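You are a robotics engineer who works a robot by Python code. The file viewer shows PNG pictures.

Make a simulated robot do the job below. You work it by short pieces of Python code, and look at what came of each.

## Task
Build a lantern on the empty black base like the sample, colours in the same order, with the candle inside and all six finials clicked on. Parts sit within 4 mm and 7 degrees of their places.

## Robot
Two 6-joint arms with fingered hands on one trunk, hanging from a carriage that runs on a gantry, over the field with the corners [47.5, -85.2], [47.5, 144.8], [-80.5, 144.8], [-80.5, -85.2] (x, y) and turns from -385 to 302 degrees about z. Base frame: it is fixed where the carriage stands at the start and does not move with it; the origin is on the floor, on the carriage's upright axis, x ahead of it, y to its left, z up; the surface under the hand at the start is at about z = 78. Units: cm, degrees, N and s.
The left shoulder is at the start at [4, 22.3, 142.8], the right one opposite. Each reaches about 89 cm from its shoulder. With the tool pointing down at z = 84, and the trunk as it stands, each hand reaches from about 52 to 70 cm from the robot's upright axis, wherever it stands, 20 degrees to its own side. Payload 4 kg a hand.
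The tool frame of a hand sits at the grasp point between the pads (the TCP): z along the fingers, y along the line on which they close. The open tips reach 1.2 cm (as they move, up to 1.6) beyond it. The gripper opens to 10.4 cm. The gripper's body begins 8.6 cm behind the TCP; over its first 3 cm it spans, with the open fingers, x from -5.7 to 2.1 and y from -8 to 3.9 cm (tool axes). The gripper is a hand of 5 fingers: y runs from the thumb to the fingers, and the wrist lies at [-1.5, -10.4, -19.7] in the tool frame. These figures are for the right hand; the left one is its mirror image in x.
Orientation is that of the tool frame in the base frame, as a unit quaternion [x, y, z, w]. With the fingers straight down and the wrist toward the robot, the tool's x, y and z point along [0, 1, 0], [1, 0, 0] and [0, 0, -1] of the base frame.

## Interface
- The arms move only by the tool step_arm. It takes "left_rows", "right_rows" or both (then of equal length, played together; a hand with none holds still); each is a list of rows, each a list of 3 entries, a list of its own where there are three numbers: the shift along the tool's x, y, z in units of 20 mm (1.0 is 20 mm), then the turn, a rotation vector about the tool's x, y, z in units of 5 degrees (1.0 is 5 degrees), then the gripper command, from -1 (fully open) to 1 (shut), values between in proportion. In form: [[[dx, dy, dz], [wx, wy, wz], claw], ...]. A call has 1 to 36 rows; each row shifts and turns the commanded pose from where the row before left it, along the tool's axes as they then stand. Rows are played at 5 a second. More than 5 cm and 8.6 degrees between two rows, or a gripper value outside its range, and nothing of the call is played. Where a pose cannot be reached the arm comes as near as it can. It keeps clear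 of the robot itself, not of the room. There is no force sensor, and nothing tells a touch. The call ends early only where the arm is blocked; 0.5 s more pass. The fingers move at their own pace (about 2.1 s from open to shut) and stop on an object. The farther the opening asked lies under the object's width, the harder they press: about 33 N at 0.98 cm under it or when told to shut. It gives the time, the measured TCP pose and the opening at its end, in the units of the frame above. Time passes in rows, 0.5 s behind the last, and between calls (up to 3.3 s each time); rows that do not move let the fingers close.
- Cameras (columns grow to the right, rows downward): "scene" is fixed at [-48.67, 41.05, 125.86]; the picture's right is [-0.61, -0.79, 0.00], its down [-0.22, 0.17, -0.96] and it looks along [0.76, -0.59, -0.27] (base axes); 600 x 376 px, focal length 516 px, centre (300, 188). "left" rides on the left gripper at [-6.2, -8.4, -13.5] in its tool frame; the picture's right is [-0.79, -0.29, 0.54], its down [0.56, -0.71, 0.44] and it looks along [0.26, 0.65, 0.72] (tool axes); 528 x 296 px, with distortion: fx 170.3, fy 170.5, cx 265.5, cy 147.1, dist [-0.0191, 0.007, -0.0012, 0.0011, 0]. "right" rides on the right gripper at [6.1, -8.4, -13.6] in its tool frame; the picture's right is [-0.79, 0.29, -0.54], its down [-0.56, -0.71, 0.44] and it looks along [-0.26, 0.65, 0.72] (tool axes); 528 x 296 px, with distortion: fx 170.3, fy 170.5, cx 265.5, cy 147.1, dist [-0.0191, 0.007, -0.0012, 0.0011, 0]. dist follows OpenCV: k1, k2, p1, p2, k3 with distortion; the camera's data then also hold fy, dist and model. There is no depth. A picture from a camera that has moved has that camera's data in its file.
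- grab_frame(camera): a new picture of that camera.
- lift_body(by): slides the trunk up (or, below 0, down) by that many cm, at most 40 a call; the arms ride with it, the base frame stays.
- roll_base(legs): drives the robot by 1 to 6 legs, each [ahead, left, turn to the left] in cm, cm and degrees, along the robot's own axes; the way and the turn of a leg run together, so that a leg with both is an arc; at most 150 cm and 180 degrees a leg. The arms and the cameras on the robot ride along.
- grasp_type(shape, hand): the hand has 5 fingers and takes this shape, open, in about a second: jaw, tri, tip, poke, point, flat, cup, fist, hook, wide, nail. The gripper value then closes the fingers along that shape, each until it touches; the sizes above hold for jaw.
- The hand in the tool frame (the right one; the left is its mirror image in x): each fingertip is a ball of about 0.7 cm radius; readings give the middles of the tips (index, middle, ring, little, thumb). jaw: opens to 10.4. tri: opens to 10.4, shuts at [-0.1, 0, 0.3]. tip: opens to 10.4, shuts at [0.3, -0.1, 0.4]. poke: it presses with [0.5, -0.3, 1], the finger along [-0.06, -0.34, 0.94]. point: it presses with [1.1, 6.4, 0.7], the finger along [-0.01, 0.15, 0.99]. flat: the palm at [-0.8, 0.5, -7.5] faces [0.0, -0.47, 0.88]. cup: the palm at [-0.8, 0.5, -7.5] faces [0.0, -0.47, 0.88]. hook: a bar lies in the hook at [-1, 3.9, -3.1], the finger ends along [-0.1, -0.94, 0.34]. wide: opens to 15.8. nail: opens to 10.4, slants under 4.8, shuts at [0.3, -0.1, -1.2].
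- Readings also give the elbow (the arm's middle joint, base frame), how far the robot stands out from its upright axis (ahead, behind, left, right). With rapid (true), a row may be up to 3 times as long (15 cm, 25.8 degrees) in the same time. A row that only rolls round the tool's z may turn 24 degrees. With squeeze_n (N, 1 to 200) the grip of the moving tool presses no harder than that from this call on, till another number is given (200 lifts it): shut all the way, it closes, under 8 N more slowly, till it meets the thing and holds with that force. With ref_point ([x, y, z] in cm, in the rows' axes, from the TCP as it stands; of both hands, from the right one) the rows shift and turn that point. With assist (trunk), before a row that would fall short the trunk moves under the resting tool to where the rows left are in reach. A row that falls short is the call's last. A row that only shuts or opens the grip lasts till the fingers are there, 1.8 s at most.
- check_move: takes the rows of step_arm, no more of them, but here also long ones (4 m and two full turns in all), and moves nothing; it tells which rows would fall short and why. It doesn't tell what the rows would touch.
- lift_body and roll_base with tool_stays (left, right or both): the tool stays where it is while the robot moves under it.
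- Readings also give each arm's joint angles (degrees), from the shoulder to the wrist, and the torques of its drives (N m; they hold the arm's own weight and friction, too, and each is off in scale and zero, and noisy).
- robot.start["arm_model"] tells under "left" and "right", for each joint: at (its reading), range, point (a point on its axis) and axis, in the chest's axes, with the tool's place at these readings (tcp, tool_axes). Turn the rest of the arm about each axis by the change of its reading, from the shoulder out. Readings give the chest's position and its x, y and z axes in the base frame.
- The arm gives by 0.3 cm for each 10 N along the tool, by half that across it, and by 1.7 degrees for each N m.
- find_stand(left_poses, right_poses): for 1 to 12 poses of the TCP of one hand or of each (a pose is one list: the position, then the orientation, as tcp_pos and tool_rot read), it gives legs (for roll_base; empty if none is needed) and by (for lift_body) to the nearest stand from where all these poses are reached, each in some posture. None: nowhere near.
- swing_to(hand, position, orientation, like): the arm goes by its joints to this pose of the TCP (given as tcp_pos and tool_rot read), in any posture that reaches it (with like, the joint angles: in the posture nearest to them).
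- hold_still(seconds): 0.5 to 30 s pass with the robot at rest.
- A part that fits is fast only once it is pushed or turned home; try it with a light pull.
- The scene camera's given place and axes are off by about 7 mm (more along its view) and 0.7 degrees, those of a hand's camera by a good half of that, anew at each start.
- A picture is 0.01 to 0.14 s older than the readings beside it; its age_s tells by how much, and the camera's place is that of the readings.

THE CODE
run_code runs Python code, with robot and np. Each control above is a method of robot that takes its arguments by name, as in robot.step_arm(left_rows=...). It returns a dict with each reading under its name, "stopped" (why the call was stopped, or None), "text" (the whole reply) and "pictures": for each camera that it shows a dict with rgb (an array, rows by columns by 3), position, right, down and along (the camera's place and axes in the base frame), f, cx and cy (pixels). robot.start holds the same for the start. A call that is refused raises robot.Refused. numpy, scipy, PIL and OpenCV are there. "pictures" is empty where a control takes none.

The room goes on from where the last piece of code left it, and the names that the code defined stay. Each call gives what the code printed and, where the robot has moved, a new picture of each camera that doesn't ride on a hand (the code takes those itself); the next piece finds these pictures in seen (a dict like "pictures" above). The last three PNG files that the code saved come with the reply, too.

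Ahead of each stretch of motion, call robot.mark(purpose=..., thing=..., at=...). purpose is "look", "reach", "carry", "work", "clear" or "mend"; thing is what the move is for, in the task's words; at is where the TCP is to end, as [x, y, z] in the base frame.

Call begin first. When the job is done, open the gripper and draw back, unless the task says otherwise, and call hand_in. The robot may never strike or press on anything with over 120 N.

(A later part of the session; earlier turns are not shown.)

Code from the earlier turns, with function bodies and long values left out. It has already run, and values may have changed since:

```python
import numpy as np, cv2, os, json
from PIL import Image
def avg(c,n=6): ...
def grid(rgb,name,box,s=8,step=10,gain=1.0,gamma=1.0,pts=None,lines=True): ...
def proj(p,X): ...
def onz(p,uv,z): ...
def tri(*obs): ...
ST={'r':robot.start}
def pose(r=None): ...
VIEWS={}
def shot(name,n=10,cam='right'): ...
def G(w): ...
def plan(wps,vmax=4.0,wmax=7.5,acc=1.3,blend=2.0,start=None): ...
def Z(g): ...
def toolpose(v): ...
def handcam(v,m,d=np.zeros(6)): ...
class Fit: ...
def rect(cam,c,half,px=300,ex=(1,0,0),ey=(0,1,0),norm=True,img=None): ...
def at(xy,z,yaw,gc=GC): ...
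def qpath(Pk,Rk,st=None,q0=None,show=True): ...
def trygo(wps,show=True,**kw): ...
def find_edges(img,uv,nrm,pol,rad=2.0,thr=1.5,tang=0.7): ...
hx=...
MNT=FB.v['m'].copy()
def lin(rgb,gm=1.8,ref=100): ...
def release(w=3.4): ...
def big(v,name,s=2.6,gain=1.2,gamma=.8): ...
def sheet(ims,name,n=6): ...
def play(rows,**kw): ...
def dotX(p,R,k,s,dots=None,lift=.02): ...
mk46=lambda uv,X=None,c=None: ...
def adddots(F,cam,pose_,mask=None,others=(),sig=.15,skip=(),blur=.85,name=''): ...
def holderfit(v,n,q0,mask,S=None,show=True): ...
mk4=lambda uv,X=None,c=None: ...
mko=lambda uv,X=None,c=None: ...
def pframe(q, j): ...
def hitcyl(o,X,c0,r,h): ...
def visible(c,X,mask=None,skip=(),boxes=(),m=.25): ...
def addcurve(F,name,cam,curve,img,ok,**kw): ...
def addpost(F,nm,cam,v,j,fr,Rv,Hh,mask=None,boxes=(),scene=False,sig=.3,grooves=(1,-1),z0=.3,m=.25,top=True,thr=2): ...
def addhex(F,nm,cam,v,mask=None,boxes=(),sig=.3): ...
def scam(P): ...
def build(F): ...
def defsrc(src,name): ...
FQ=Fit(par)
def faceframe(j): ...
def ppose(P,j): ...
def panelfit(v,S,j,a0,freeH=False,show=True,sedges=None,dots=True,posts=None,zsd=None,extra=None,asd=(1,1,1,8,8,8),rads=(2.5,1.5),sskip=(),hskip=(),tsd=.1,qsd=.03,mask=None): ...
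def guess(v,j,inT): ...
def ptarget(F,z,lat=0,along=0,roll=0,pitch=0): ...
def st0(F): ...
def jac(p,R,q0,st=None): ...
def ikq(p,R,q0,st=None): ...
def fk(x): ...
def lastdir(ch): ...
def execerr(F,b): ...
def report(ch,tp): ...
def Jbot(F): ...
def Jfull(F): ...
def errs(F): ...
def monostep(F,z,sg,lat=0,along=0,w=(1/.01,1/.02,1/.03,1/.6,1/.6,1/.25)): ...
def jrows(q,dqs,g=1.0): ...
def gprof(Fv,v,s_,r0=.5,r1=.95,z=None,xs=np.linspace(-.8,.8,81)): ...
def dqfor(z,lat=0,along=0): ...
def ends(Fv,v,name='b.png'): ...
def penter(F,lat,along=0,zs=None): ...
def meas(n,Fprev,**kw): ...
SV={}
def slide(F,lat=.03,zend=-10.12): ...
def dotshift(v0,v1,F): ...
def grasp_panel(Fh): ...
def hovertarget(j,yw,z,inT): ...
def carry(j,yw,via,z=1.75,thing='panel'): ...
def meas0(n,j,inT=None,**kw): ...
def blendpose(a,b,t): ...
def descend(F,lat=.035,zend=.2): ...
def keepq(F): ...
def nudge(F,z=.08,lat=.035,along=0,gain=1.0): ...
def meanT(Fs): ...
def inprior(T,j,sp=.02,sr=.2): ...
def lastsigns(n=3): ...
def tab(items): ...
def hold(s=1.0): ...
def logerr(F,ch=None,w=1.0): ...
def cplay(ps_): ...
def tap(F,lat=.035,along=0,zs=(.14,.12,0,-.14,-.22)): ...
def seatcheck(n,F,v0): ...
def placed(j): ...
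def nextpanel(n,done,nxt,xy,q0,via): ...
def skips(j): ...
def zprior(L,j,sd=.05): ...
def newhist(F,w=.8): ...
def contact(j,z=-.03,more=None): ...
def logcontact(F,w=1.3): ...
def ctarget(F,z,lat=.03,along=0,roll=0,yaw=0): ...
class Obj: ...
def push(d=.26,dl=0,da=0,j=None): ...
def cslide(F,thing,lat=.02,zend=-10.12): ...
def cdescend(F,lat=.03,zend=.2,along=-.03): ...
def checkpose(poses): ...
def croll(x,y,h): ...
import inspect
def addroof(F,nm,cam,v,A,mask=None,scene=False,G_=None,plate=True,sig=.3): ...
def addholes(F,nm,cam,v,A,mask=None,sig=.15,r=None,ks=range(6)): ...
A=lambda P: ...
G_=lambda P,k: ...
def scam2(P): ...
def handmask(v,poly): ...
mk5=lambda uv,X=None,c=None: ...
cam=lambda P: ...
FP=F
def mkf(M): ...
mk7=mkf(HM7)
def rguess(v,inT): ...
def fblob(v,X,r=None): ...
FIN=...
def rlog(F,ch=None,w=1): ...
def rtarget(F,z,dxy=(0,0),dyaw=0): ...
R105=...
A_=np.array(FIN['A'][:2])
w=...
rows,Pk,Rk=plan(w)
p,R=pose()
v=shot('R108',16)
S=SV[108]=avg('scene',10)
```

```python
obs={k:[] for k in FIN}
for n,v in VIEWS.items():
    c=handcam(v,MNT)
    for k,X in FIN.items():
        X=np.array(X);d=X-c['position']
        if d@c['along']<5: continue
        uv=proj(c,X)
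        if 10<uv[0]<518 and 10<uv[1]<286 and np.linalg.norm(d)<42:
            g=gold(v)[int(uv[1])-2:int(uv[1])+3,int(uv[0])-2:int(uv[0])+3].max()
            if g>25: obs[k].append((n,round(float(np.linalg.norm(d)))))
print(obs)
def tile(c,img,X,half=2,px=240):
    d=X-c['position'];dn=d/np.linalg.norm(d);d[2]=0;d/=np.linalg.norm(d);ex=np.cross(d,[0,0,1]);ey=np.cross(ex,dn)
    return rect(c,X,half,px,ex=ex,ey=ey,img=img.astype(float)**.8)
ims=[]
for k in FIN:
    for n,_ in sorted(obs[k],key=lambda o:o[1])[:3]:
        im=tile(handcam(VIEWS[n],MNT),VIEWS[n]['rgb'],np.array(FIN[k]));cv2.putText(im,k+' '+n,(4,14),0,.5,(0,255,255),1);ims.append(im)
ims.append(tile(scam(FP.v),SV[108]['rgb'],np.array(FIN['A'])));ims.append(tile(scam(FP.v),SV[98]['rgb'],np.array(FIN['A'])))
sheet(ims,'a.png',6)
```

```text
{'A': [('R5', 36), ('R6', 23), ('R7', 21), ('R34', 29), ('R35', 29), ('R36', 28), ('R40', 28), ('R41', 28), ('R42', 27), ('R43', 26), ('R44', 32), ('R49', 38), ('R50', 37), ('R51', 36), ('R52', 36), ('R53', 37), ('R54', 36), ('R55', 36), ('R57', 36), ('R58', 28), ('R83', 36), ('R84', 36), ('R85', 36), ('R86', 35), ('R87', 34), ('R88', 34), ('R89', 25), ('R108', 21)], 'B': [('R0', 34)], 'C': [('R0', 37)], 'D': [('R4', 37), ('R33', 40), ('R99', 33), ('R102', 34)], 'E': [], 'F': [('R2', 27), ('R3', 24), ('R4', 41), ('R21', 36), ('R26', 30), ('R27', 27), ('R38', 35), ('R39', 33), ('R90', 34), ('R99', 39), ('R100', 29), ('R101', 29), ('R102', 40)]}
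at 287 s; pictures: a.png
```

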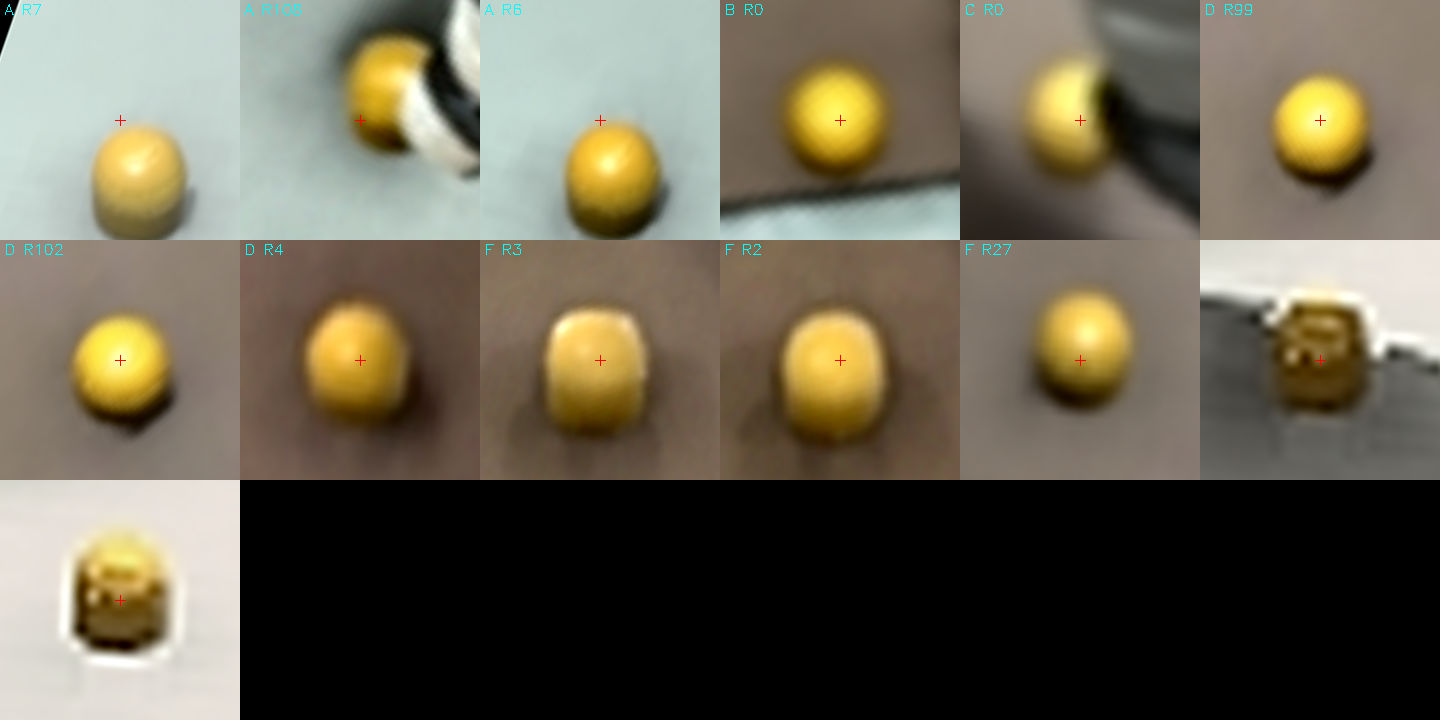

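```python
FG=dict(r=.78,h=1.1,hd=.78)
defsrc('''
def fincurve(p,ax,o,r,h,hd,part,n=9):
    # silhouette of a cylinder (height h) under an ellipsoid dome (height hd); outward normal to the right of T
    d=o-(p+ax*h);dz=d@ax;u=d-ax*dz;D=np.linalg.norm(u);u=u/D;e=np.cross(ax,u)
    if part in (-1,1):
        k=r/D;off=r*(k*u+part*np.sqrt(1-k*k)*e);X,T=seg(p+off+ax*.15,p+off+ax*(h-.05),n,0);return X,T*part
    if part=='foot':
        t=np.radians(np.linspace(-65,65,n))[:,None];return p+r*(np.cos(t)*u+np.sin(t)*e),-np.sin(t)*u+np.cos(t)*e
    q=np.array([D/r,dz/hd]);L=np.linalg.norm(q);q=q/L;w=np.array([-q[1],q[0]]);k=1/L;t=np.radians(np.linspace(-85,85,n+4))[:,None]
    s=np.sqrt(1-k*k);uu=k*q[0]+s*np.cos(t)*w[0];zz=k*q[1]+s*np.cos(t)*w[1];ee=-s*np.sin(t)
    X=p+ax*h+r*uu*u+hd*zz*ax+r*ee*e;T=-np.sin(t)*(r*w[0]*u+hd*w[1]*ax)-r*np.cos(t)*e
    return X,T/np.linalg.norm(T,axis=1)[:,None]

def addfin(F,nm,cam,v,A,G_=None,mask=None,sig=.3,parts=(-1,1,'foot','dome'),img=None,n=6,vis=None,thr=2):
    G_=G_ or (lambda P,k:FG[k]);c=cam(F.v);g=gold(v) if img is None else img
    for part in parts:
        cv=lambda P,part=part:fincurve(A(P)[:3],axR(A(P)[3:5])[:,2],cam(P)['position'],G_(P,'r'),G_(P,'h'),G_(P,'hd'),part,n if part in('foot','dome') else max(3,n//2+1))
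        X=cv(F.v)[0];uv=proj(c,X);ok=np.ones(len(X),bool) if mask is None else mask(uv)
        if vis is not None: ok&=vis(c,X)
        addcurve(F,nm+str(part),cam,cv,g,ok,sig=sig,thr=thr)
''','fin1')
X,res_=tri(*[(handcam(VIEWS[n],MNT),fblob({**handcam(VIEWS[n],MNT),'rgb':VIEWS[n]['rgb']},np.array(FIN['A']),16)) for n in ('R6','R43','R89','R58')],(scam(FP.v),(231.3,282.5)));print(X,res_)
```

```text
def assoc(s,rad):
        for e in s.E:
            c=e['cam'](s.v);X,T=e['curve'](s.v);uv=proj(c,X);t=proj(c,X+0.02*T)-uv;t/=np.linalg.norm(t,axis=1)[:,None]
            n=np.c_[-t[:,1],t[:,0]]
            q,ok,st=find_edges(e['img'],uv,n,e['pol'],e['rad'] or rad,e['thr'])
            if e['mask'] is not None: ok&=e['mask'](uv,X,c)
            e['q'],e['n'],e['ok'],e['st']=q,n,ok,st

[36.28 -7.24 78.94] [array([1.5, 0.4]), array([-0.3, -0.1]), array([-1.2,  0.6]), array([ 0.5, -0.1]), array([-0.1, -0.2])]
at 287 s; pictures: none, as the robot has not moved
```

```python
HM8=handmask(v,[(256,152),(264,136),(278,120),(303,100),(325,92),(400,112),(480,122),(528,112),(528,296),(436,296),(420,262),(375,235),(340,205),(305,228),(268,222),(246,208),(246,195),(252,190),(266,191),(276,182),(268,172),(258,166)]);mk8=mkf(HM8)
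vs=['R6','R7','R43','R89','R58','R36','R108']
par={'a':((36.25,-7.24,78.33,0,0),(.5,.5,.3,.01,.01)),'r':(.78,.2),'h':(1.1,.3),'hd':(.78,.3),'ds':(FQ.v['ds'],.012),'e':((0,0),.2)}
for n in vs: par['d'+n]=(np.zeros(6),[.07,.07,.07,.12,.12,.12]);VIEWS[n]['T0']=toolpose(VIEWS[n])
F=Fit(par);A=lambda P:P['a'];G_=lambda P,k:P[k][0]
for rd in (3,2,1.5,1.2):
    F.E=[]
    for n in vs: addfin(F,n,lambda P,n=n:handcam(VIEWS[n],MNT,P['d'+n]),VIEWS[n],A,G_,mask=mk8 if n=='R108' else None)
    addfin(F,'S',scam2,SV[108],A,G_,n=3,sig=.4)
    F.run((rd,),show=rd==1.2)
FA=F;ims=[]
for n in ['R6','R7','R43','R108']:
    uv=proj(handcam(VIEWS[n],MNT),F.v['a'][:3]+[0,0,1]).round().astype(int);F.draw(VIEWS[n],'t.png',(uv[0]-20,uv[1]-20,uv[0]+20,uv[1]+20),10,gain=1.1,sel=n+('' if n!='R4' else 'x'));ims.append(np.array(Image.open('t.png')))
F.draw(SV[108],'t.png',(221,273,241,293),20,gain=1.1,sel='S');ims.append(np.array(Image.open('t.png')))
sheet(ims,'a.png',3)
```

```text
a [36.391 -7.285 79.129 -0.    -0.   ] +- [0.03 0.03 0.05 0.01 0.01]
  r [0.733] +- [0.]
  h [-0.019] +- [0.05]
  hd [0.822] +- [0.08]
  ds [-0.002  0.017 -0.036] +- [0.01 0.01 0.01]
  e [-0.11  -0.135] +- [0.15 0.18]
  dR6 [ 0.046  0.045 -0.042  0.012 -0.049 -0.041] +- [0.04 0.04 0.06 0.12 0.11 0.11]
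  dR7 [-0.045  0.044  0.005  0.006  0.013 -0.034] +- [0.04 0.04 0.06 0.12 0.11 0.11]
  dR43 [ 0.013 -0.014  0.064 -0.016  0.032  0.01 ] +- [0.04 0.04 0.06 0.12 0.11 0.12]
  dR89 [-0.01  -0.023  0.013 -0.008  0.013  0.018] +- [0.04 0.05 0.06 0.12 0.11 0.11]
  dR58 [ 0.045  0.037  0.028  0.016 -0.    -0.018] +- [0.05 0.04 0.06 0.12 0.11 0.11]
  dR36 [-0.045 -0.019 -0.06   0.008 -0.03   0.004] +- [0.05 0.04 0.06 0.12 0.11 0.11]
  dR108 [ 0.056 -0.038  0.023 -0.007 -0.011 -0.001] +- [0.05 0.03 0.06 0.12 0.12 0.12]
  R6-1 n4 0.17/0.07; R61 n4 0.12/0.02; R6foot n6 -0.06/0.35; R6dome n10 -0.02/0.07; R7-1 n4 0.09/0.04; R71 n4 0.16/0.04; R7foot n6 0.08/0.18; R7dome n10 -0.02/0.17; R43-1 n4 -0.69/0.02; R431 n4 -0.83/0.02; R43foot n6 0.28/0.61; R43dome n10 0.22/0.21; R89-1 n4 -0.11/0.02; R891 n4 -0.10/0.03; R89foot n6 -0.00/0.28; R89dome n10 0.03/0.13; R58-1 n4 -0.17/0.04; R581 n4 -0.34/0.08; R58foot n6 0.09/0.45; R58dome n10 0.10/0.13; R36-1 n4 0.44/0.14; R361 n4 0.55/0.07; R36foot n6 -0.00/0.64; R36dome n10 -0.10/0.20; R108-1 n4 -0.04/0.04; R108foot n2 -0.55/0.07; R108dome n6 -0.02/0.15; S-1 n3 -0.59/0.11; S1 n3 -1.11/0.06; Sfoot n3 0.31/0.39; Sdome n6 0.20/0.51
at 287 s; pictures: t.png, a.png
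```

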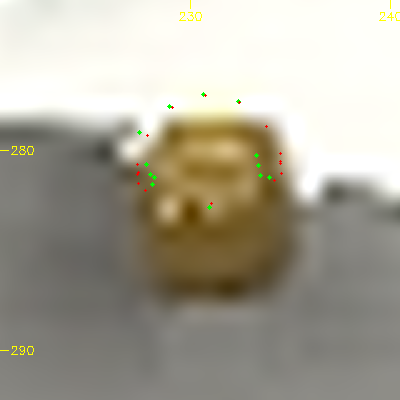

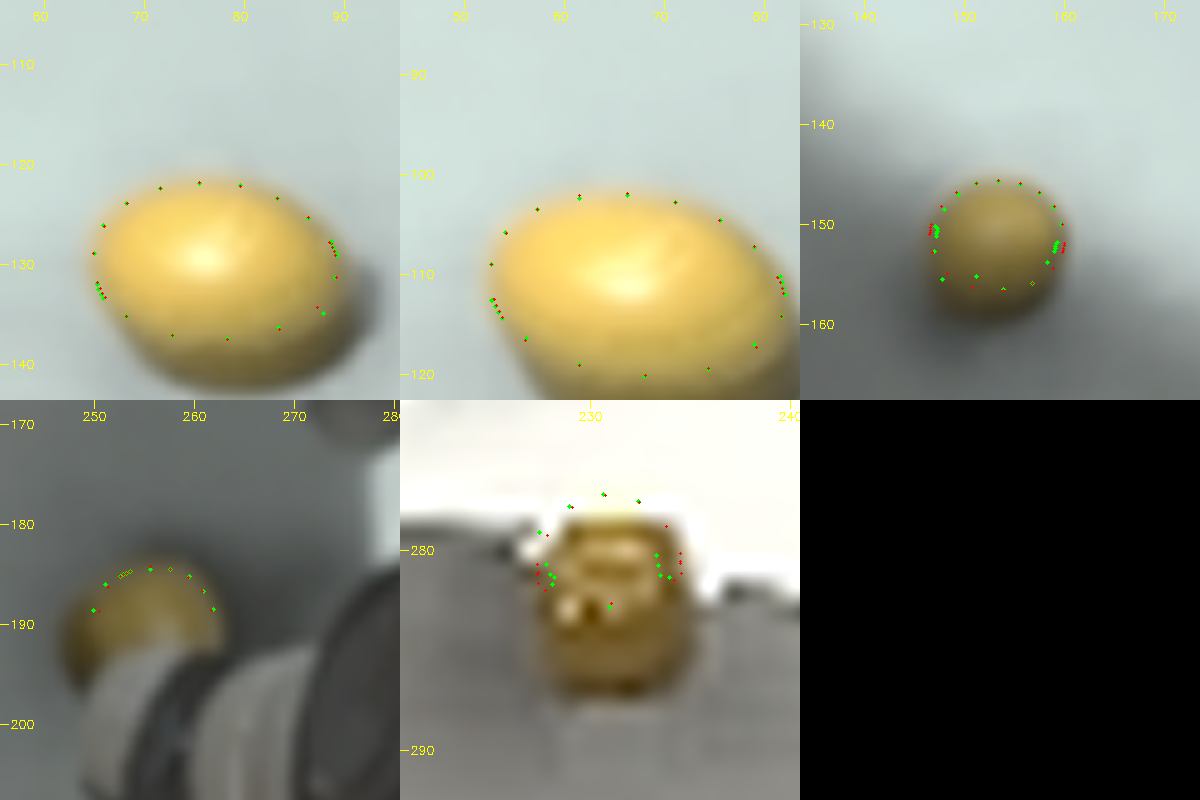

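```python
def gold2(v): return lin(v['rgb'],1.4)@np.array([.28,0,-1])
defsrc(inspect.getsource(addfin).replace('gold(v)','gold2(v)'),'addfin2')
par.update({'a':((36.3,-7.26,78.33,0,0),(.5,.5,.1,.01,.01)),'r':(.78,.1),'h':(.95,.2),'hd':(.78,.1)})
F=Fit(par)
for rd in (2,1.5,1.2):
    F.E=[]
    for n in vs: addfin(F,n+'_',lambda P,n=n:handcam(VIEWS[n],MNT,P['d'+n]),VIEWS[n],A,G_,mask=mk8 if n=='R108' else None)
    addfin(F,'S',scam2,SV[98],A,G_,n=3,sig=.4)
    F.run((rd,),show=rd==1.2)
FA=F;ims=[]
for n in ['R6','R7','R43','R108','R89']:
    uv=proj(handcam(VIEWS[n],MNT),F.v['a'][:3]+[0,0,.8]).round().astype(int);F.draw(VIEWS[n],'t.png',(uv[0]-20,uv[1]-20,uv[0]+20,uv[1]+20),10,gain=1.1,sel=n+'_');ims.append(np.array(Image.open('t.png')))
F.draw(SV[98],'t.png',(221,273,241,293),20,gain=1.0,sel='S');ims.append(np.array(Image.open('t.png')))
sheet(ims,'t.png',3)
```

```text
a [36.381 -7.302 78.108 -0.     0.   ] +- [0.03 0.03 0.04 0.01 0.01]
  r [0.777] +- [0.]
  h [0.966] +- [0.04]
  hd [0.817] +- [0.06]
  ds [ 0.001  0.018 -0.032] +- [0.01 0.01 0.01]
  e [0.056 0.054] +- [0.14 0.18]
  dR6 [ 0.015  0.032 -0.07   0.016 -0.059 -0.028] +- [0.04 0.04 0.06 0.12 0.11 0.11]
  dR7 [-0.055  0.02   0.021  0.019  0.014 -0.013] +- [0.04 0.04 0.05 0.12 0.11 0.11]
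  dR43 [-0.043 -0.018  0.001 -0.009  0.032  0.004] +- [0.04 0.04 0.06 0.12 0.11 0.12]
  dR89 [-0.041 -0.029 -0.064 -0.024 -0.028  0.031] +- [0.04 0.05 0.06 0.11 0.11 0.11]
  dR58 [ 0.007  0.04   0.059  0.002  0.035 -0.028] +- [0.05 0.04 0.06 0.12 0.11 0.11]
  dR36 [ 0.001 -0.051  0.049 -0.036  0.041  0.046] +- [0.05 0.04 0.06 0.12 0.11 0.11]
  dR108 [ 0.086 -0.013  0.083 -0.005 -0.014  0.002] +- [0.05 0.03 0.06 0.12 0.12 0.12]
  R6_-1 n4 -0.17/0.08; R6_1 n2 -0.12/0.07; R6_foot n6 -0.17/0.17; R6_dome n10 -0.09/0.13; R7_-1 n4 -0.13/0.01; R7_1 n4 0.06/0.13; R7_foot n6 -0.03/0.11; R7_dome n10 -0.01/0.16; R43_-1 n4 0.11/0.07; R43_1 n4 0.02/0.02; R43_foot n6 -0.20/0.42; R43_dome n10 -0.05/0.12; R89_-1 n4 -0.17/0.04; R89_1 n4 -0.16/0.03; R89_foot n6 -0.09/0.08; R89_dome n10 -0.08/0.13; R58_-1 n4 0.16/0.06; R58_1 n4 0.11/0.03; R58_foot n6 0.14/0.13; R58_dome n10 0.11/0.11; R36_-1 n4 0.61/0.28; R36_1 n4 0.26/0.03; R36_foot n6 -0.02/0.23; R36_dome n10 0.06/0.15; R108_-1 n4 -0.20/0.07; R108_foot n3 0.49/0.15; R108_dome n6 0.18/0.21; S-1 n3 -0.07/0.04; S1 n3 -0.21/0.03; Sfoot n3 0.08/0.05; Sdome n7 0.08/0.10
at 287 s; pictures: t.png
```

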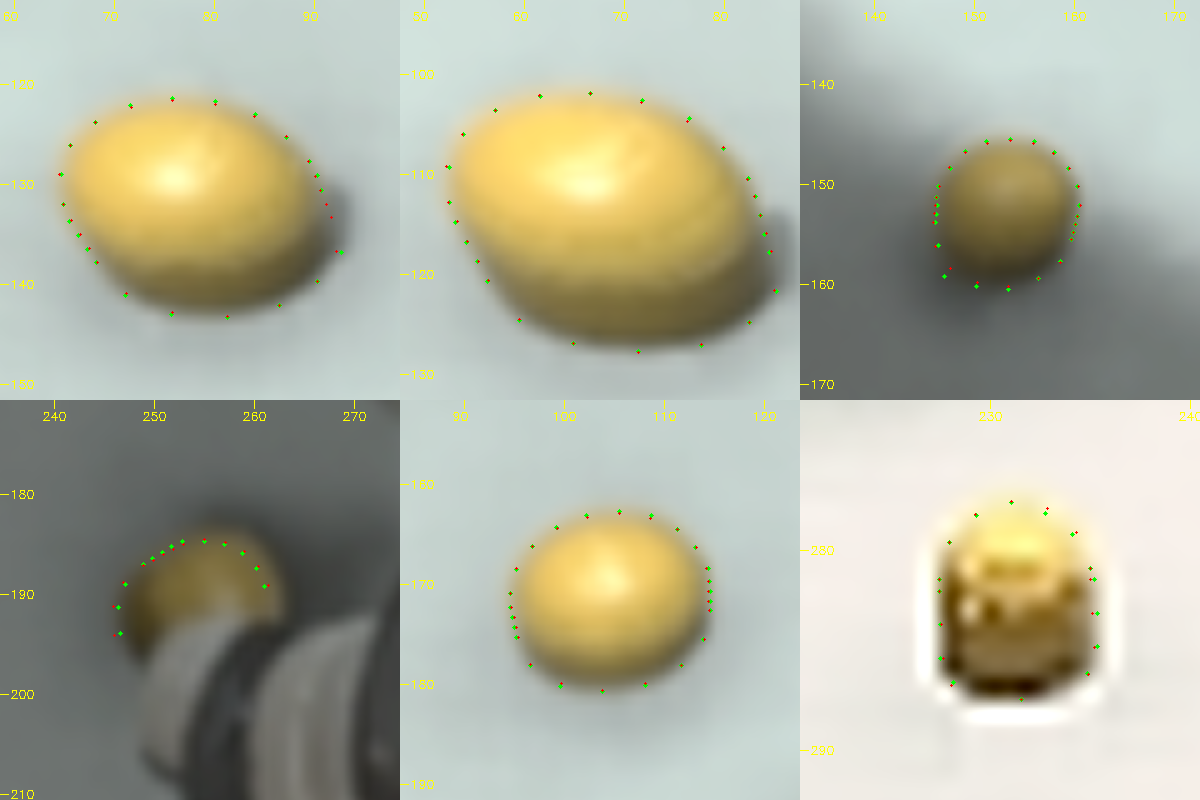

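```python
F.sg['a'][2]=1;F.run((1.2,),show=False);print(F.v['a'],F.sd['a'],F.v['r'],F.v['h'],F.v['hd'])
FG.update(r=.775,h=.98,hd=.79)
# sample roof + finials
c=handcam(VIEWS['R98'],MNT);P0=[onz(c,uv,91.9) for uv in ((245,99.5),(277.5,120),(236.5,69.5),(258,65),(293,108.5))];print(np.round(P0,2))
cen=(P0[1]+P0[2])/2;yw=np.degrees(np.arctan2(*(P0[0]-cen)[1::-1]))%60;print(cen,yw)
vs2=['R98','R67','R24','R78']
par={'a':((*cen[:2],90.78,0,0,yw),(.5,.5,.3,.1,.1,3)),'z':(np.zeros(6),.3),'r':(.775,.05),'h':(.98,.2),'hd':(.79,.02),'ds':(FQ.v['ds'],.012),'e':((0,0),.2)}
for n in vs2: par['d'+n]=(np.zeros(6),[.07,.07,.07,.12,.12,.12]);VIEWS[n]['T0']=toolpose(VIEWS[n])
F=Fit(par);A=lambda P:P['a']
for rd in (3,2,1.5,1.2):
    F.E=[]
    for n in vs2+['S']:
        v=SV[98] if n=='S' else VIEWS[n];cam=scam2 if n=='S' else (lambda P,n=n:handcam(VIEWS[n],MNT,P['d'+n]));mk=None if n=='S' else mk4 if n!='R98' else mk5
        addroof(F,n+'_',cam,v,A,mk,plate=False)
        for k in range(6):
            Af=lambda P,k=k:np.r_[rW(P['a'],hx(6.984,k,P['z'][0])[None])[0],0,0]
            addfin(F,n+'_f%d'%k,cam,v,Af,lambda P,k:P[k][0],mask=mk,n=3 if n=='S' else 5,sig=.4,vis=lambda c,X:roofvis(c,F.v['a'],X,None))
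    F.run((rd,),show=False)
print({k:(F.v[k].round(3),F.sd[k].round(3)) for k in ('a','z','r','h','hd')});FSM=F
F.draw(VIEWS['R98'],'a.png',(220,55,305,135),11,sel='R98_');F.draw(SV[98],'b.png',(110,165,185,205),14,gain=1.1,sel='S_')
```

```text
[36.37 -7.29 78.06 -0.    0.  ] [0.03 0.03 0.05 0.01 0.01] [0.78] [0.97] [0.82]
[[ 66.7   -2.9   91.9 ]
 [ 67.53  -9.84  91.9 ]
 [ 72.16   1.22  91.9 ]
 [ 78.4   -1.47  91.9 ]
 [ 73.76 -12.36  91.9 ]]
[69.84 -4.31 91.9 ] 35.96917675033174
{'a': (array([69.86, -4.32, 91.3 ,  0.02,  0.03, 36.23]), array([0.04, 0.03, 0.04, 0.08, 0.08, 0.09])), 'z': (array([-0.21, -0.  , -0.  ,  0.  ,  0.  , -0.  ]), array([0.02, 0.3 , 0.3 , 0.3 , 0.3 , 0.3 ])), 'r': (array([0.79]), array([0.01])), 'h': (array([0.93]), array([0.03])), 'hd': (array([0.78]), array([0.02]))}
at 287 s; pictures: a.png, b.png
```

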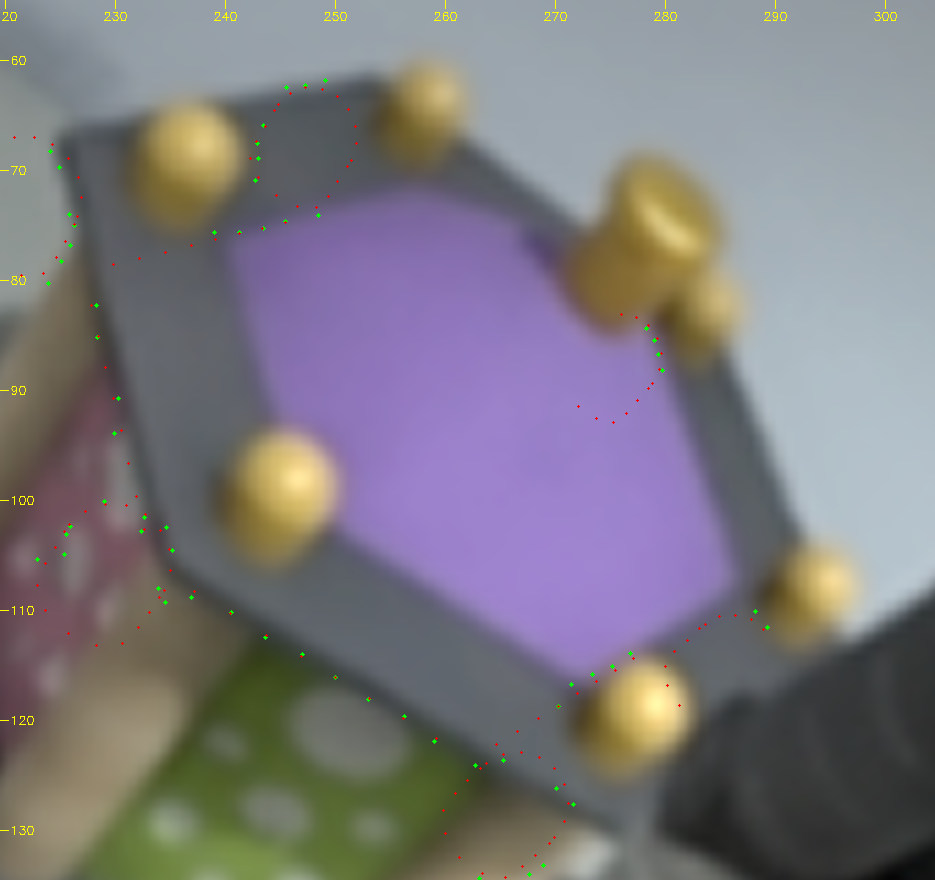

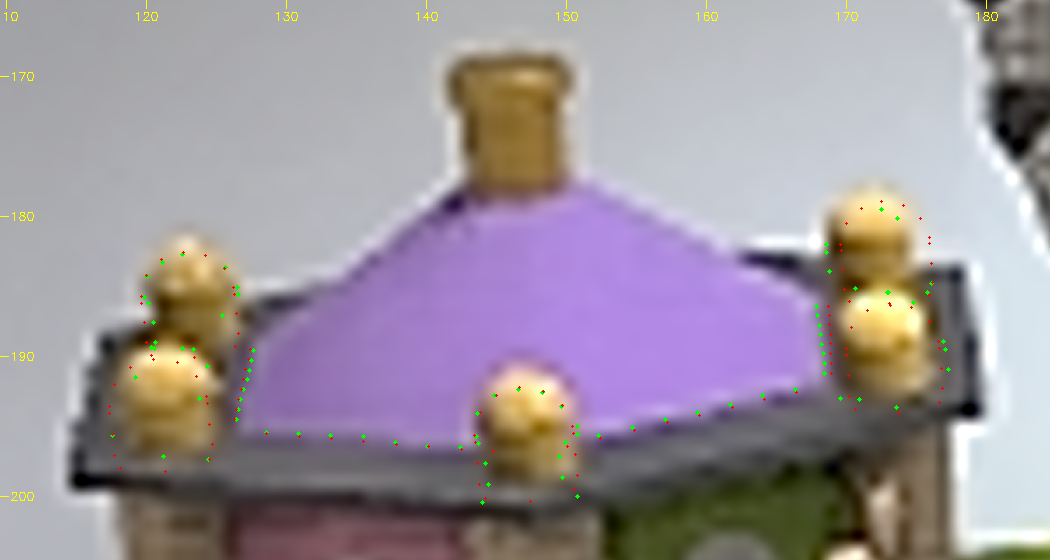

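```python
par['a']=((73.4,-5.6,90.78,0,0,36.6),(.5,.5,.3,.1,.1,3));par['z']=(0,.3)
F=Fit(par)
for rd in (3,2,1.5,1.2):
    F.E=[]
    for n in vs2+['S']:
        v=SV[98] if n=='S' else VIEWS[n];cam=scam2 if n=='S' else (lambda P,n=n:handcam(VIEWS[n],MNT,P['d'+n]));mk=None if n=='S' else mk4 if n!='R98' else mk5
        addroof(F,n+'_',cam,v,A,mk,plate=False)
        for k in range(6):
            Af=lambda P,k=k:np.r_[rW(P['a'],hx(6.984,k,P['z'][0])[None])[0],0,0]
            addfin(F,n+'_f%d'%k,cam,v,Af,lambda P,k:P[k][0],mask=mk,n=3 if n=='S' else 5,sig=.4,vis=lambda c,X:roofvis(c,F.v['a'],X,None))
    F.run((rd,),show=False)
print({k:(F.v[k].round(3),F.sd[k].round(3)) for k in ('a','z','r','h','hd')});FSM=F
F.draw(VIEWS['R98'],'a.png',(220,55,305,135),11,sel='R98_');F.draw(SV[98],'b.png',(110,165,185,205),14,gain=1.1,sel='S_')
```

```text
{'a': (array([73.49, -5.57, 90.74, -0.08, -0.12, 36.97]), array([0.04, 0.03, 0.03, 0.07, 0.07, 0.07])), 'z': (array([0.01]), array([0.01])), 'r': (array([0.74]), array([0.])), 'h': (array([0.92]), array([0.02])), 'hd': (array([0.78]), array([0.02]))}
at 287 s; pictures: a.png, b.png
```

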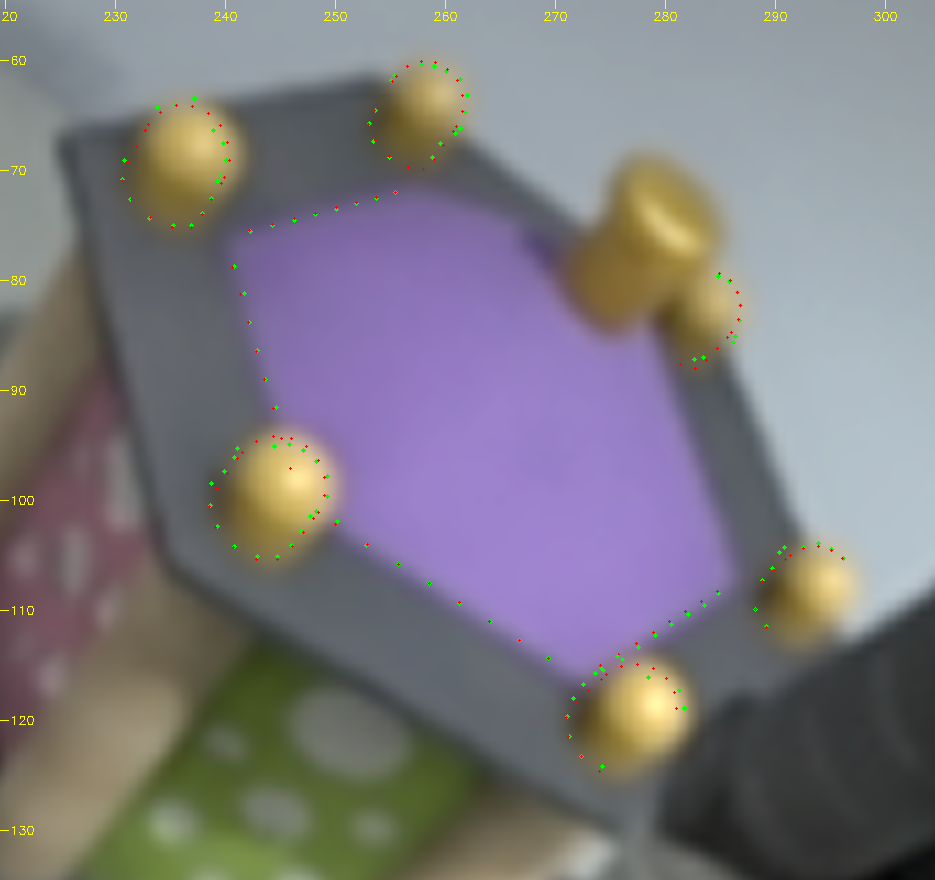

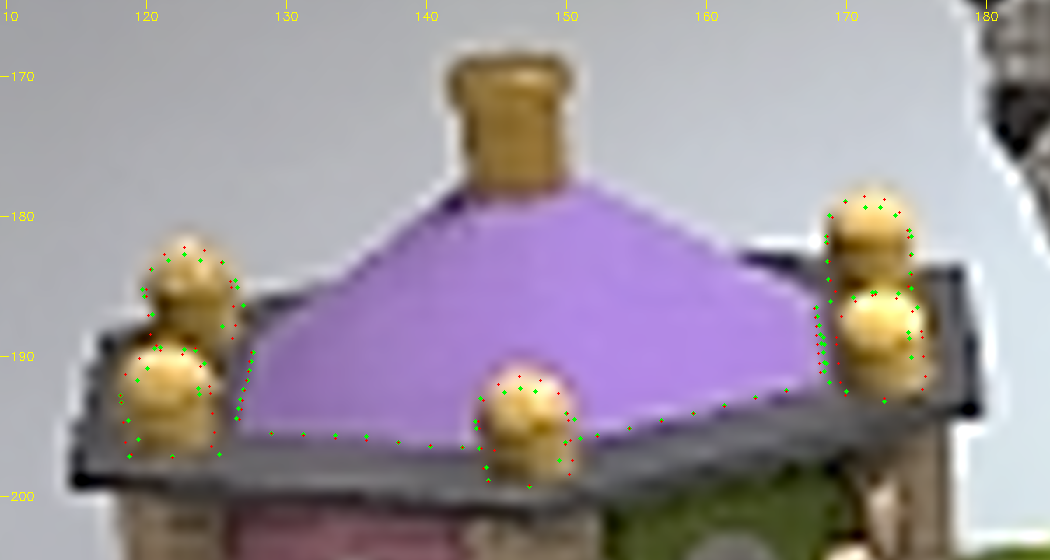

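```python
FG.update(r=.76,h=.97,hd=.78)
A_=np.array([36.37,-7.29])-FA.v['dR108'][:2]*.5
robot.mark(purpose='reach',thing='finial',at=[36.37,-7.29,79.4])
trygo([(*at(A_,81.4,45),G(3.0),1.6),(*at(A_,79.33,45),G(2.7),1.0)],blend=1.0)
v=shot('R109',16);S=SV[109]=avg('scene',10);print(ST['r']['right_fingertips'],ST['r']['right_joint torques'])
grid(v['rgb'],'a.png',(230,145,300,215),14,gain=1.6,gamma=.75,lines=False);grid(S['rgb'],'b.png',(205,255,260,300),18,gain=1.1,gamma=.8,lines=False)
```

```text
min margin 29 at row 0, max joint step 3
t 288.1 pos [36.06 -7.36 79.19] yaw 44.61 ztilt [ 0.12 -0.3 ] w 2.89 q [-17.   6.   0.  96.  19. -44. -23.] stand [-8.5, 0.27, 27.7] 142.73  
    chain err [-0.13 -0.44  0.16] [-0.3   0.31  0.07]  call err [-0.15 -0.16 -0.14] [-0.3  -0.12 -0.39]
   rows 5 err [-0.15 -0.16 -0.14] [-0.3  -0.12 -0.39]
[[0.69, 2.12, 0.42], [-1.0, 1.97, 0.41], [-2.54, -0.69, -5.52], [-4.18, -0.99, -6.21], [-0.08, -2.18, 0.33]] [2.93, 2.53, 0.73, 8.97, -0.51, 1.12, 0.0]
at 288 s; pictures: scene, a.png, b.png
```

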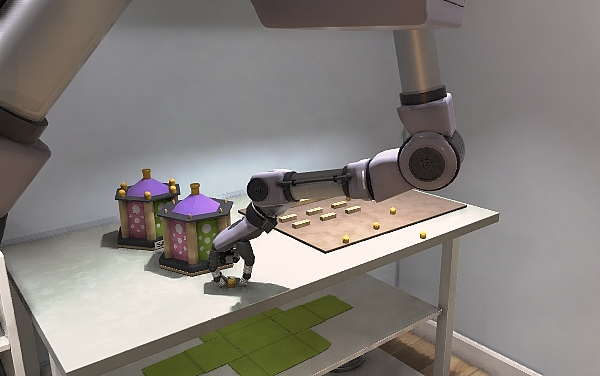

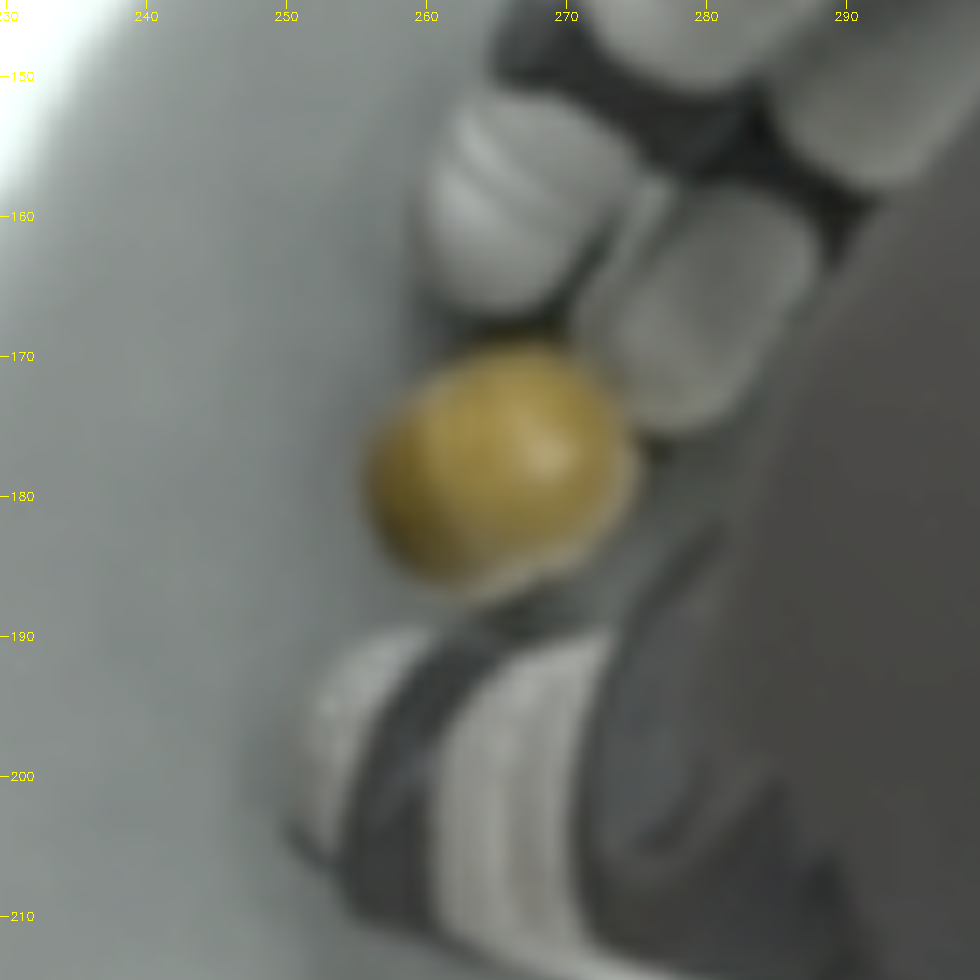

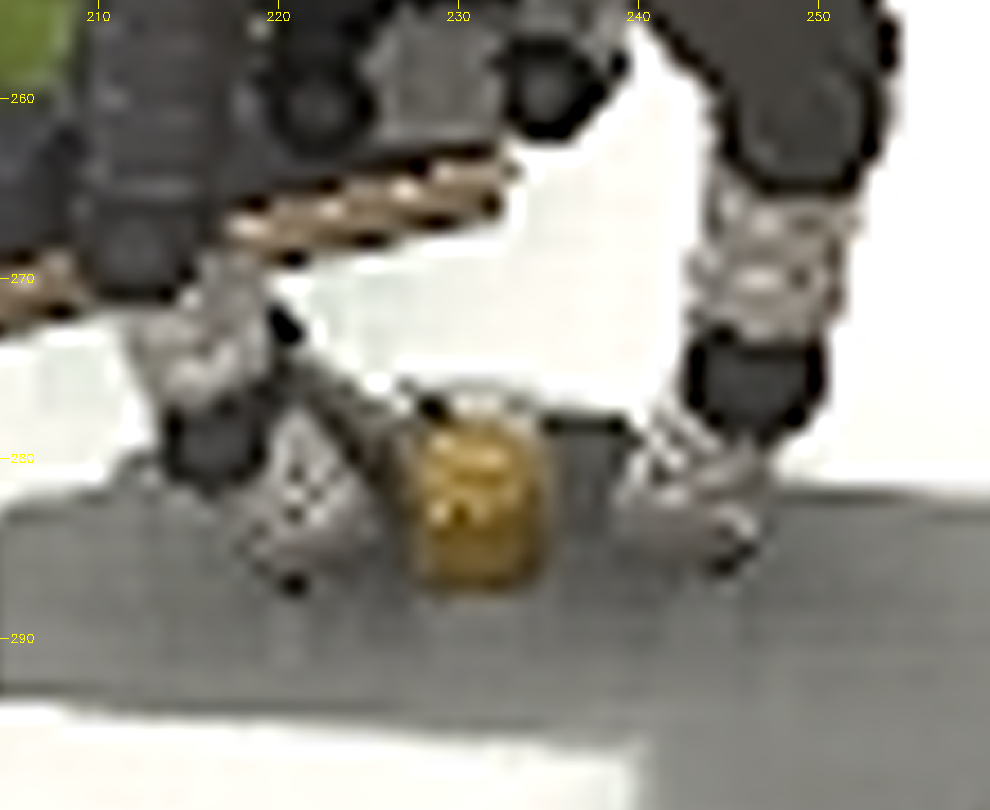

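```python
defsrc('''
def finfit(v,a0,asd,S=None,mask=None,smask=None,show=True,rads=(2.5,1.5,1.2),extra=None,img=None,parts=(-1,1,'foot','dome'),dsd=(.07,.12),draw=True):
    v['T0']=toolpose(v)
    F=Fit({'a':(a0,asd),'d':(np.zeros(6),[dsd[0]]*3+[dsd[1]]*3),'ds':(FQ.v['ds'],.012),'e':((0,0),.15),'r':(FG['r'],.02),'h':(FG['h'],.03),'hd':(FG['hd'],.02)})
    A=lambda P:P['a'];cam=lambda P:handcam(v,MNT,P['d']);G_=lambda P,k:P[k][0]
    for i,rd in enumerate(rads):
        F.E=[];F.X=[];addfin(F,'H',cam,v,A,G_,mask=mask,n=8,img=img,parts=parts)
        if S is not None: addfin(F,'S',scam2,S,A,G_,mask=smask,n=3,sig=.45)
        if extra: extra(F,cam)
        F.run((rd,),show=False)
    F.c=cam(F.v);a=F.v['a'];F.inT=(F.c['tR'].T@(a[:3]-F.c['tp']),F.c['tR'].T@axR(a[3:5])[:,2])
    if show: print('  finial',a.round(3),'+-',F.sd['a'].round(2),'d',F.v['d'].round(2),'in tool',F.inT[0].round(3),'axis',np.degrees(F.inT[1][:2]).round(1),'r,h',F.v['r'].round(3),F.v['h'].round(3));print('  '+'; '.join('%s n%d %.2f/%.2f'%(e['name'],len(d),d.mean(),d.std()) for e,d in zip(F.E,F.d) if len(d)))
    if draw:
        ims=[];uv=proj(F.c,a[:3]+[0,0,.9]).round().astype(int);F.draw(v,'t.png',(uv[0]-25,uv[1]-25,uv[0]+25,uv[1]+25),12,gain=1.5,sel='H');ims.append(np.array(Image.open('t.png')))
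        if S is not None:
            uv=proj(Sc,a[:3]+[0,0,.9]).round().astype(int);F.draw(S,'t.png',(uv[0]-15,uv[1]-15,uv[0]+15,uv[1]+15),20,gain=1.1,sel='S');ims.append(np.array(Image.open('t.png')))
        sheet(ims,'t.png',len(ims))
    return F
''','finfit')
FA1=finfit(VIEWS['R109'],(36.37,-7.29,78.06,0,0),(.04,.04,.05,.01,.01),SV[109])
```

```text
finial [36.35 -7.27 78.04  0.    0.  ] +- [0.03 0.03 0.04 0.01 0.01] d [ 0.06 -0.07  0.06 -0.02 -0.01 -0.  ] in tool [-0.1   0.22  1.2 ] axis [-0.3 -0.1] r,h [0.69] [1.]
  H-1 n5 0.20/0.10; H1 n5 0.30/0.12; Hfoot n8 -0.09/0.18; Hdome n11 -0.01/0.26; S-1 n2 0.55/0.07; S1 n3 -0.00/0.09; Sfoot n3 -0.18/0.26; Sdome n5 -0.15/0.36
at 288 s; pictures: t.png
```

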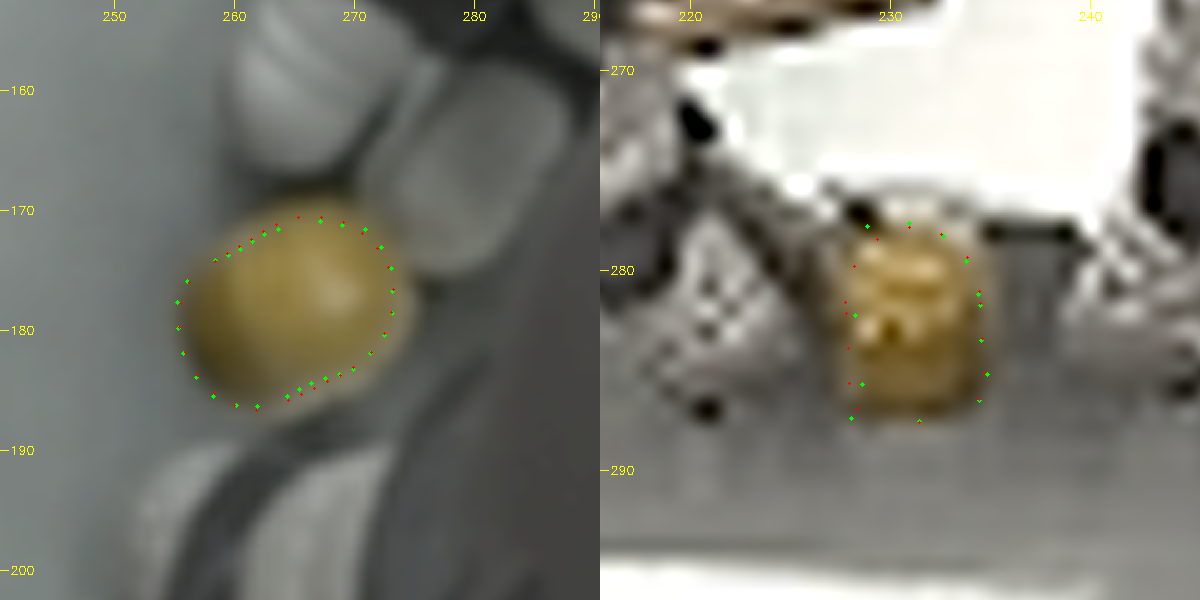

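```python
from scipy.ndimage import map_coordinates
if 'find_edges0' not in globals(): find_edges0=find_edges
defsrc('''
def find_edges(img,uv,n,pol,rad,thr):
    if not(isinstance(pol,str) and pol.startswith('half')): return find_edges0(img,uv,n,pol,rad,thr)
    w=1.6 if pol=='half' else 1.2;t=np.linspace(-w,w,17);Q=[];OK=[];St=[]
    for p_,n_ in zip(uv,n):
        f=lambda s:map_coordinates(img,[p_[1]+n_[1]*s,p_[0]+n_[0]*s],order=1,mode='nearest')
        sg=1 if f(np.array([-2.,-1.5,-1])).mean()>f(np.array([1,1.5,2.])).mean() else -1;e=0;ok=True
        for it in range(4):
            fi=f(sg*(e-w+np.array([-.3,0,.3]))).mean();b=f(sg*(e+w+np.array([-.2,.2,.6]))).mean()
            if fi-b<thr*3: ok=False;break
            de=-w+np.trapezoid(np.clip((f(sg*(e+t))-b)/(fi-b),0,1.1),t);e+=de*.9
            if abs(e)>rad+.3: ok=False;break
        Q.append(p_+n_*sg*e);OK.append(ok);St.append(fi-b)
    return np.array(Q),np.array(OK),np.array(St)

def gold3(v): return lin(v['rgb'],1.0)@np.array([.65,.35,-1])
''','half')
defsrc(inspect.getsource(addfin).replace('gold2(v)','gold3(v)').replace("sig=sig,thr=thr)","sig=sig,thr=thr,pol='halfS' if v['rgb'].shape[1]==600 else 'half')"),'addfin3')
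FA1=finfit(VIEWS['R109'],(36.37,-7.29,78.06,0,0),(.04,.04,.05,.01,.01),SV[109])
```

```text
finial [36.37 -7.27 78.09 -0.   -0.  ] +- [0.03 0.03 0.04 0.01 0.01] d [ 0.03 -0.07  0.01  0.    0.   -0.  ] in tool [-0.14  0.27  1.11] axis [-0.2 -0.1] r,h [0.76] [0.96]
  H-1 n5 -0.04/0.06; H1 n5 0.03/0.07; Hfoot n8 0.03/0.15; Hdome n12 -0.01/0.11; S-1 n3 0.13/0.07; S1 n3 0.15/0.02; Sfoot n3 0.28/0.15; Sdome n7 0.00/0.09
at 288 s; pictures: t.png
```

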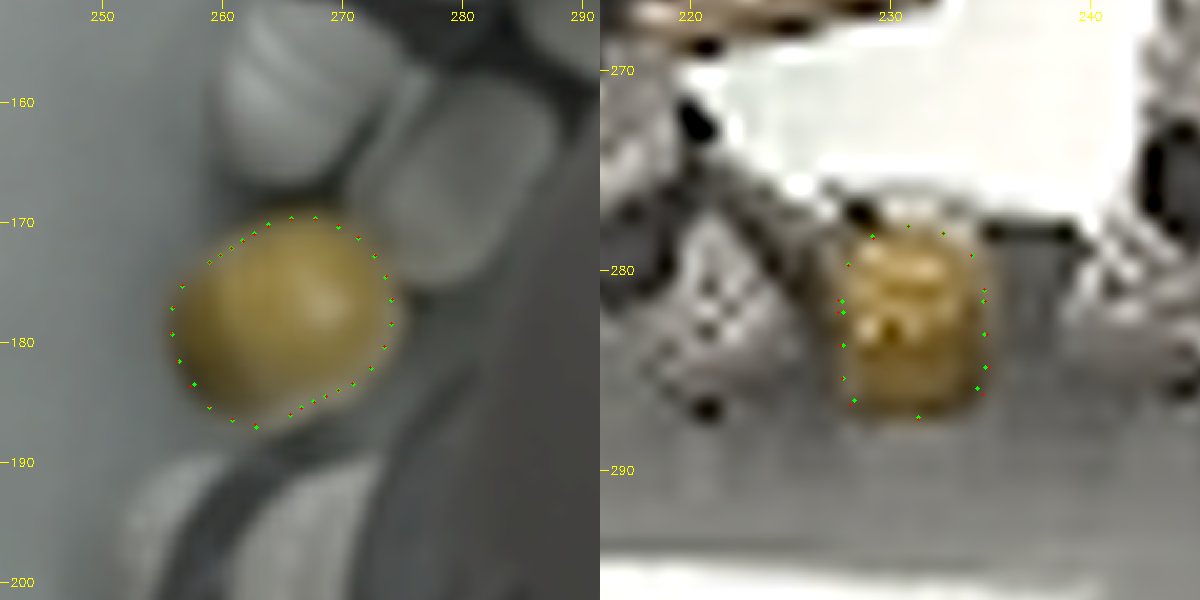

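```python
d=np.array([-.07,.17,-.17])
r=play([[(d/2).tolist(),[0,0,0],G(2.2)],Z(1.0)],squeeze_n=12);print(r['right_fingertips'],r['right_joint torques'])
v=shot('R110',16);S=SV[110]=avg('scene',10)
grid(v['rgb'],'a.png',(240,150,290,200),14,gain=1.6,gamma=.75,lines=False);grid(S['rgb'],'b.png',(205,255,260,300),18,gain=1.1,gamma=.8,lines=False)
```

```text
t 290.0 pos [36.28 -7.32 79.34] yaw 44.61 ztilt [ 0.12 -0.3 ] w 0.9 q [-17.   5.   0.  96.  19. -44. -23.] stand [-8.5, 0.27, 27.7] 142.73  
    chain err [-0.08 -0.47  0.14] [-0.3   0.31  0.07]  call err [ 0.05 -0.03 -0.02] [0. 0. 0.]
[[0.64, 1.12, 0.4], [-1.01, 0.98, 0.28], [-2.56, -0.67, -6.0], [-4.22, -1.06, -6.53], [0.06, -1.18, 0.33]] [2.62, 2.88, 0.56, 9.15, -0.51, 1.03, 0.04]
at 290 s; pictures: scene, a.png, b.png
```

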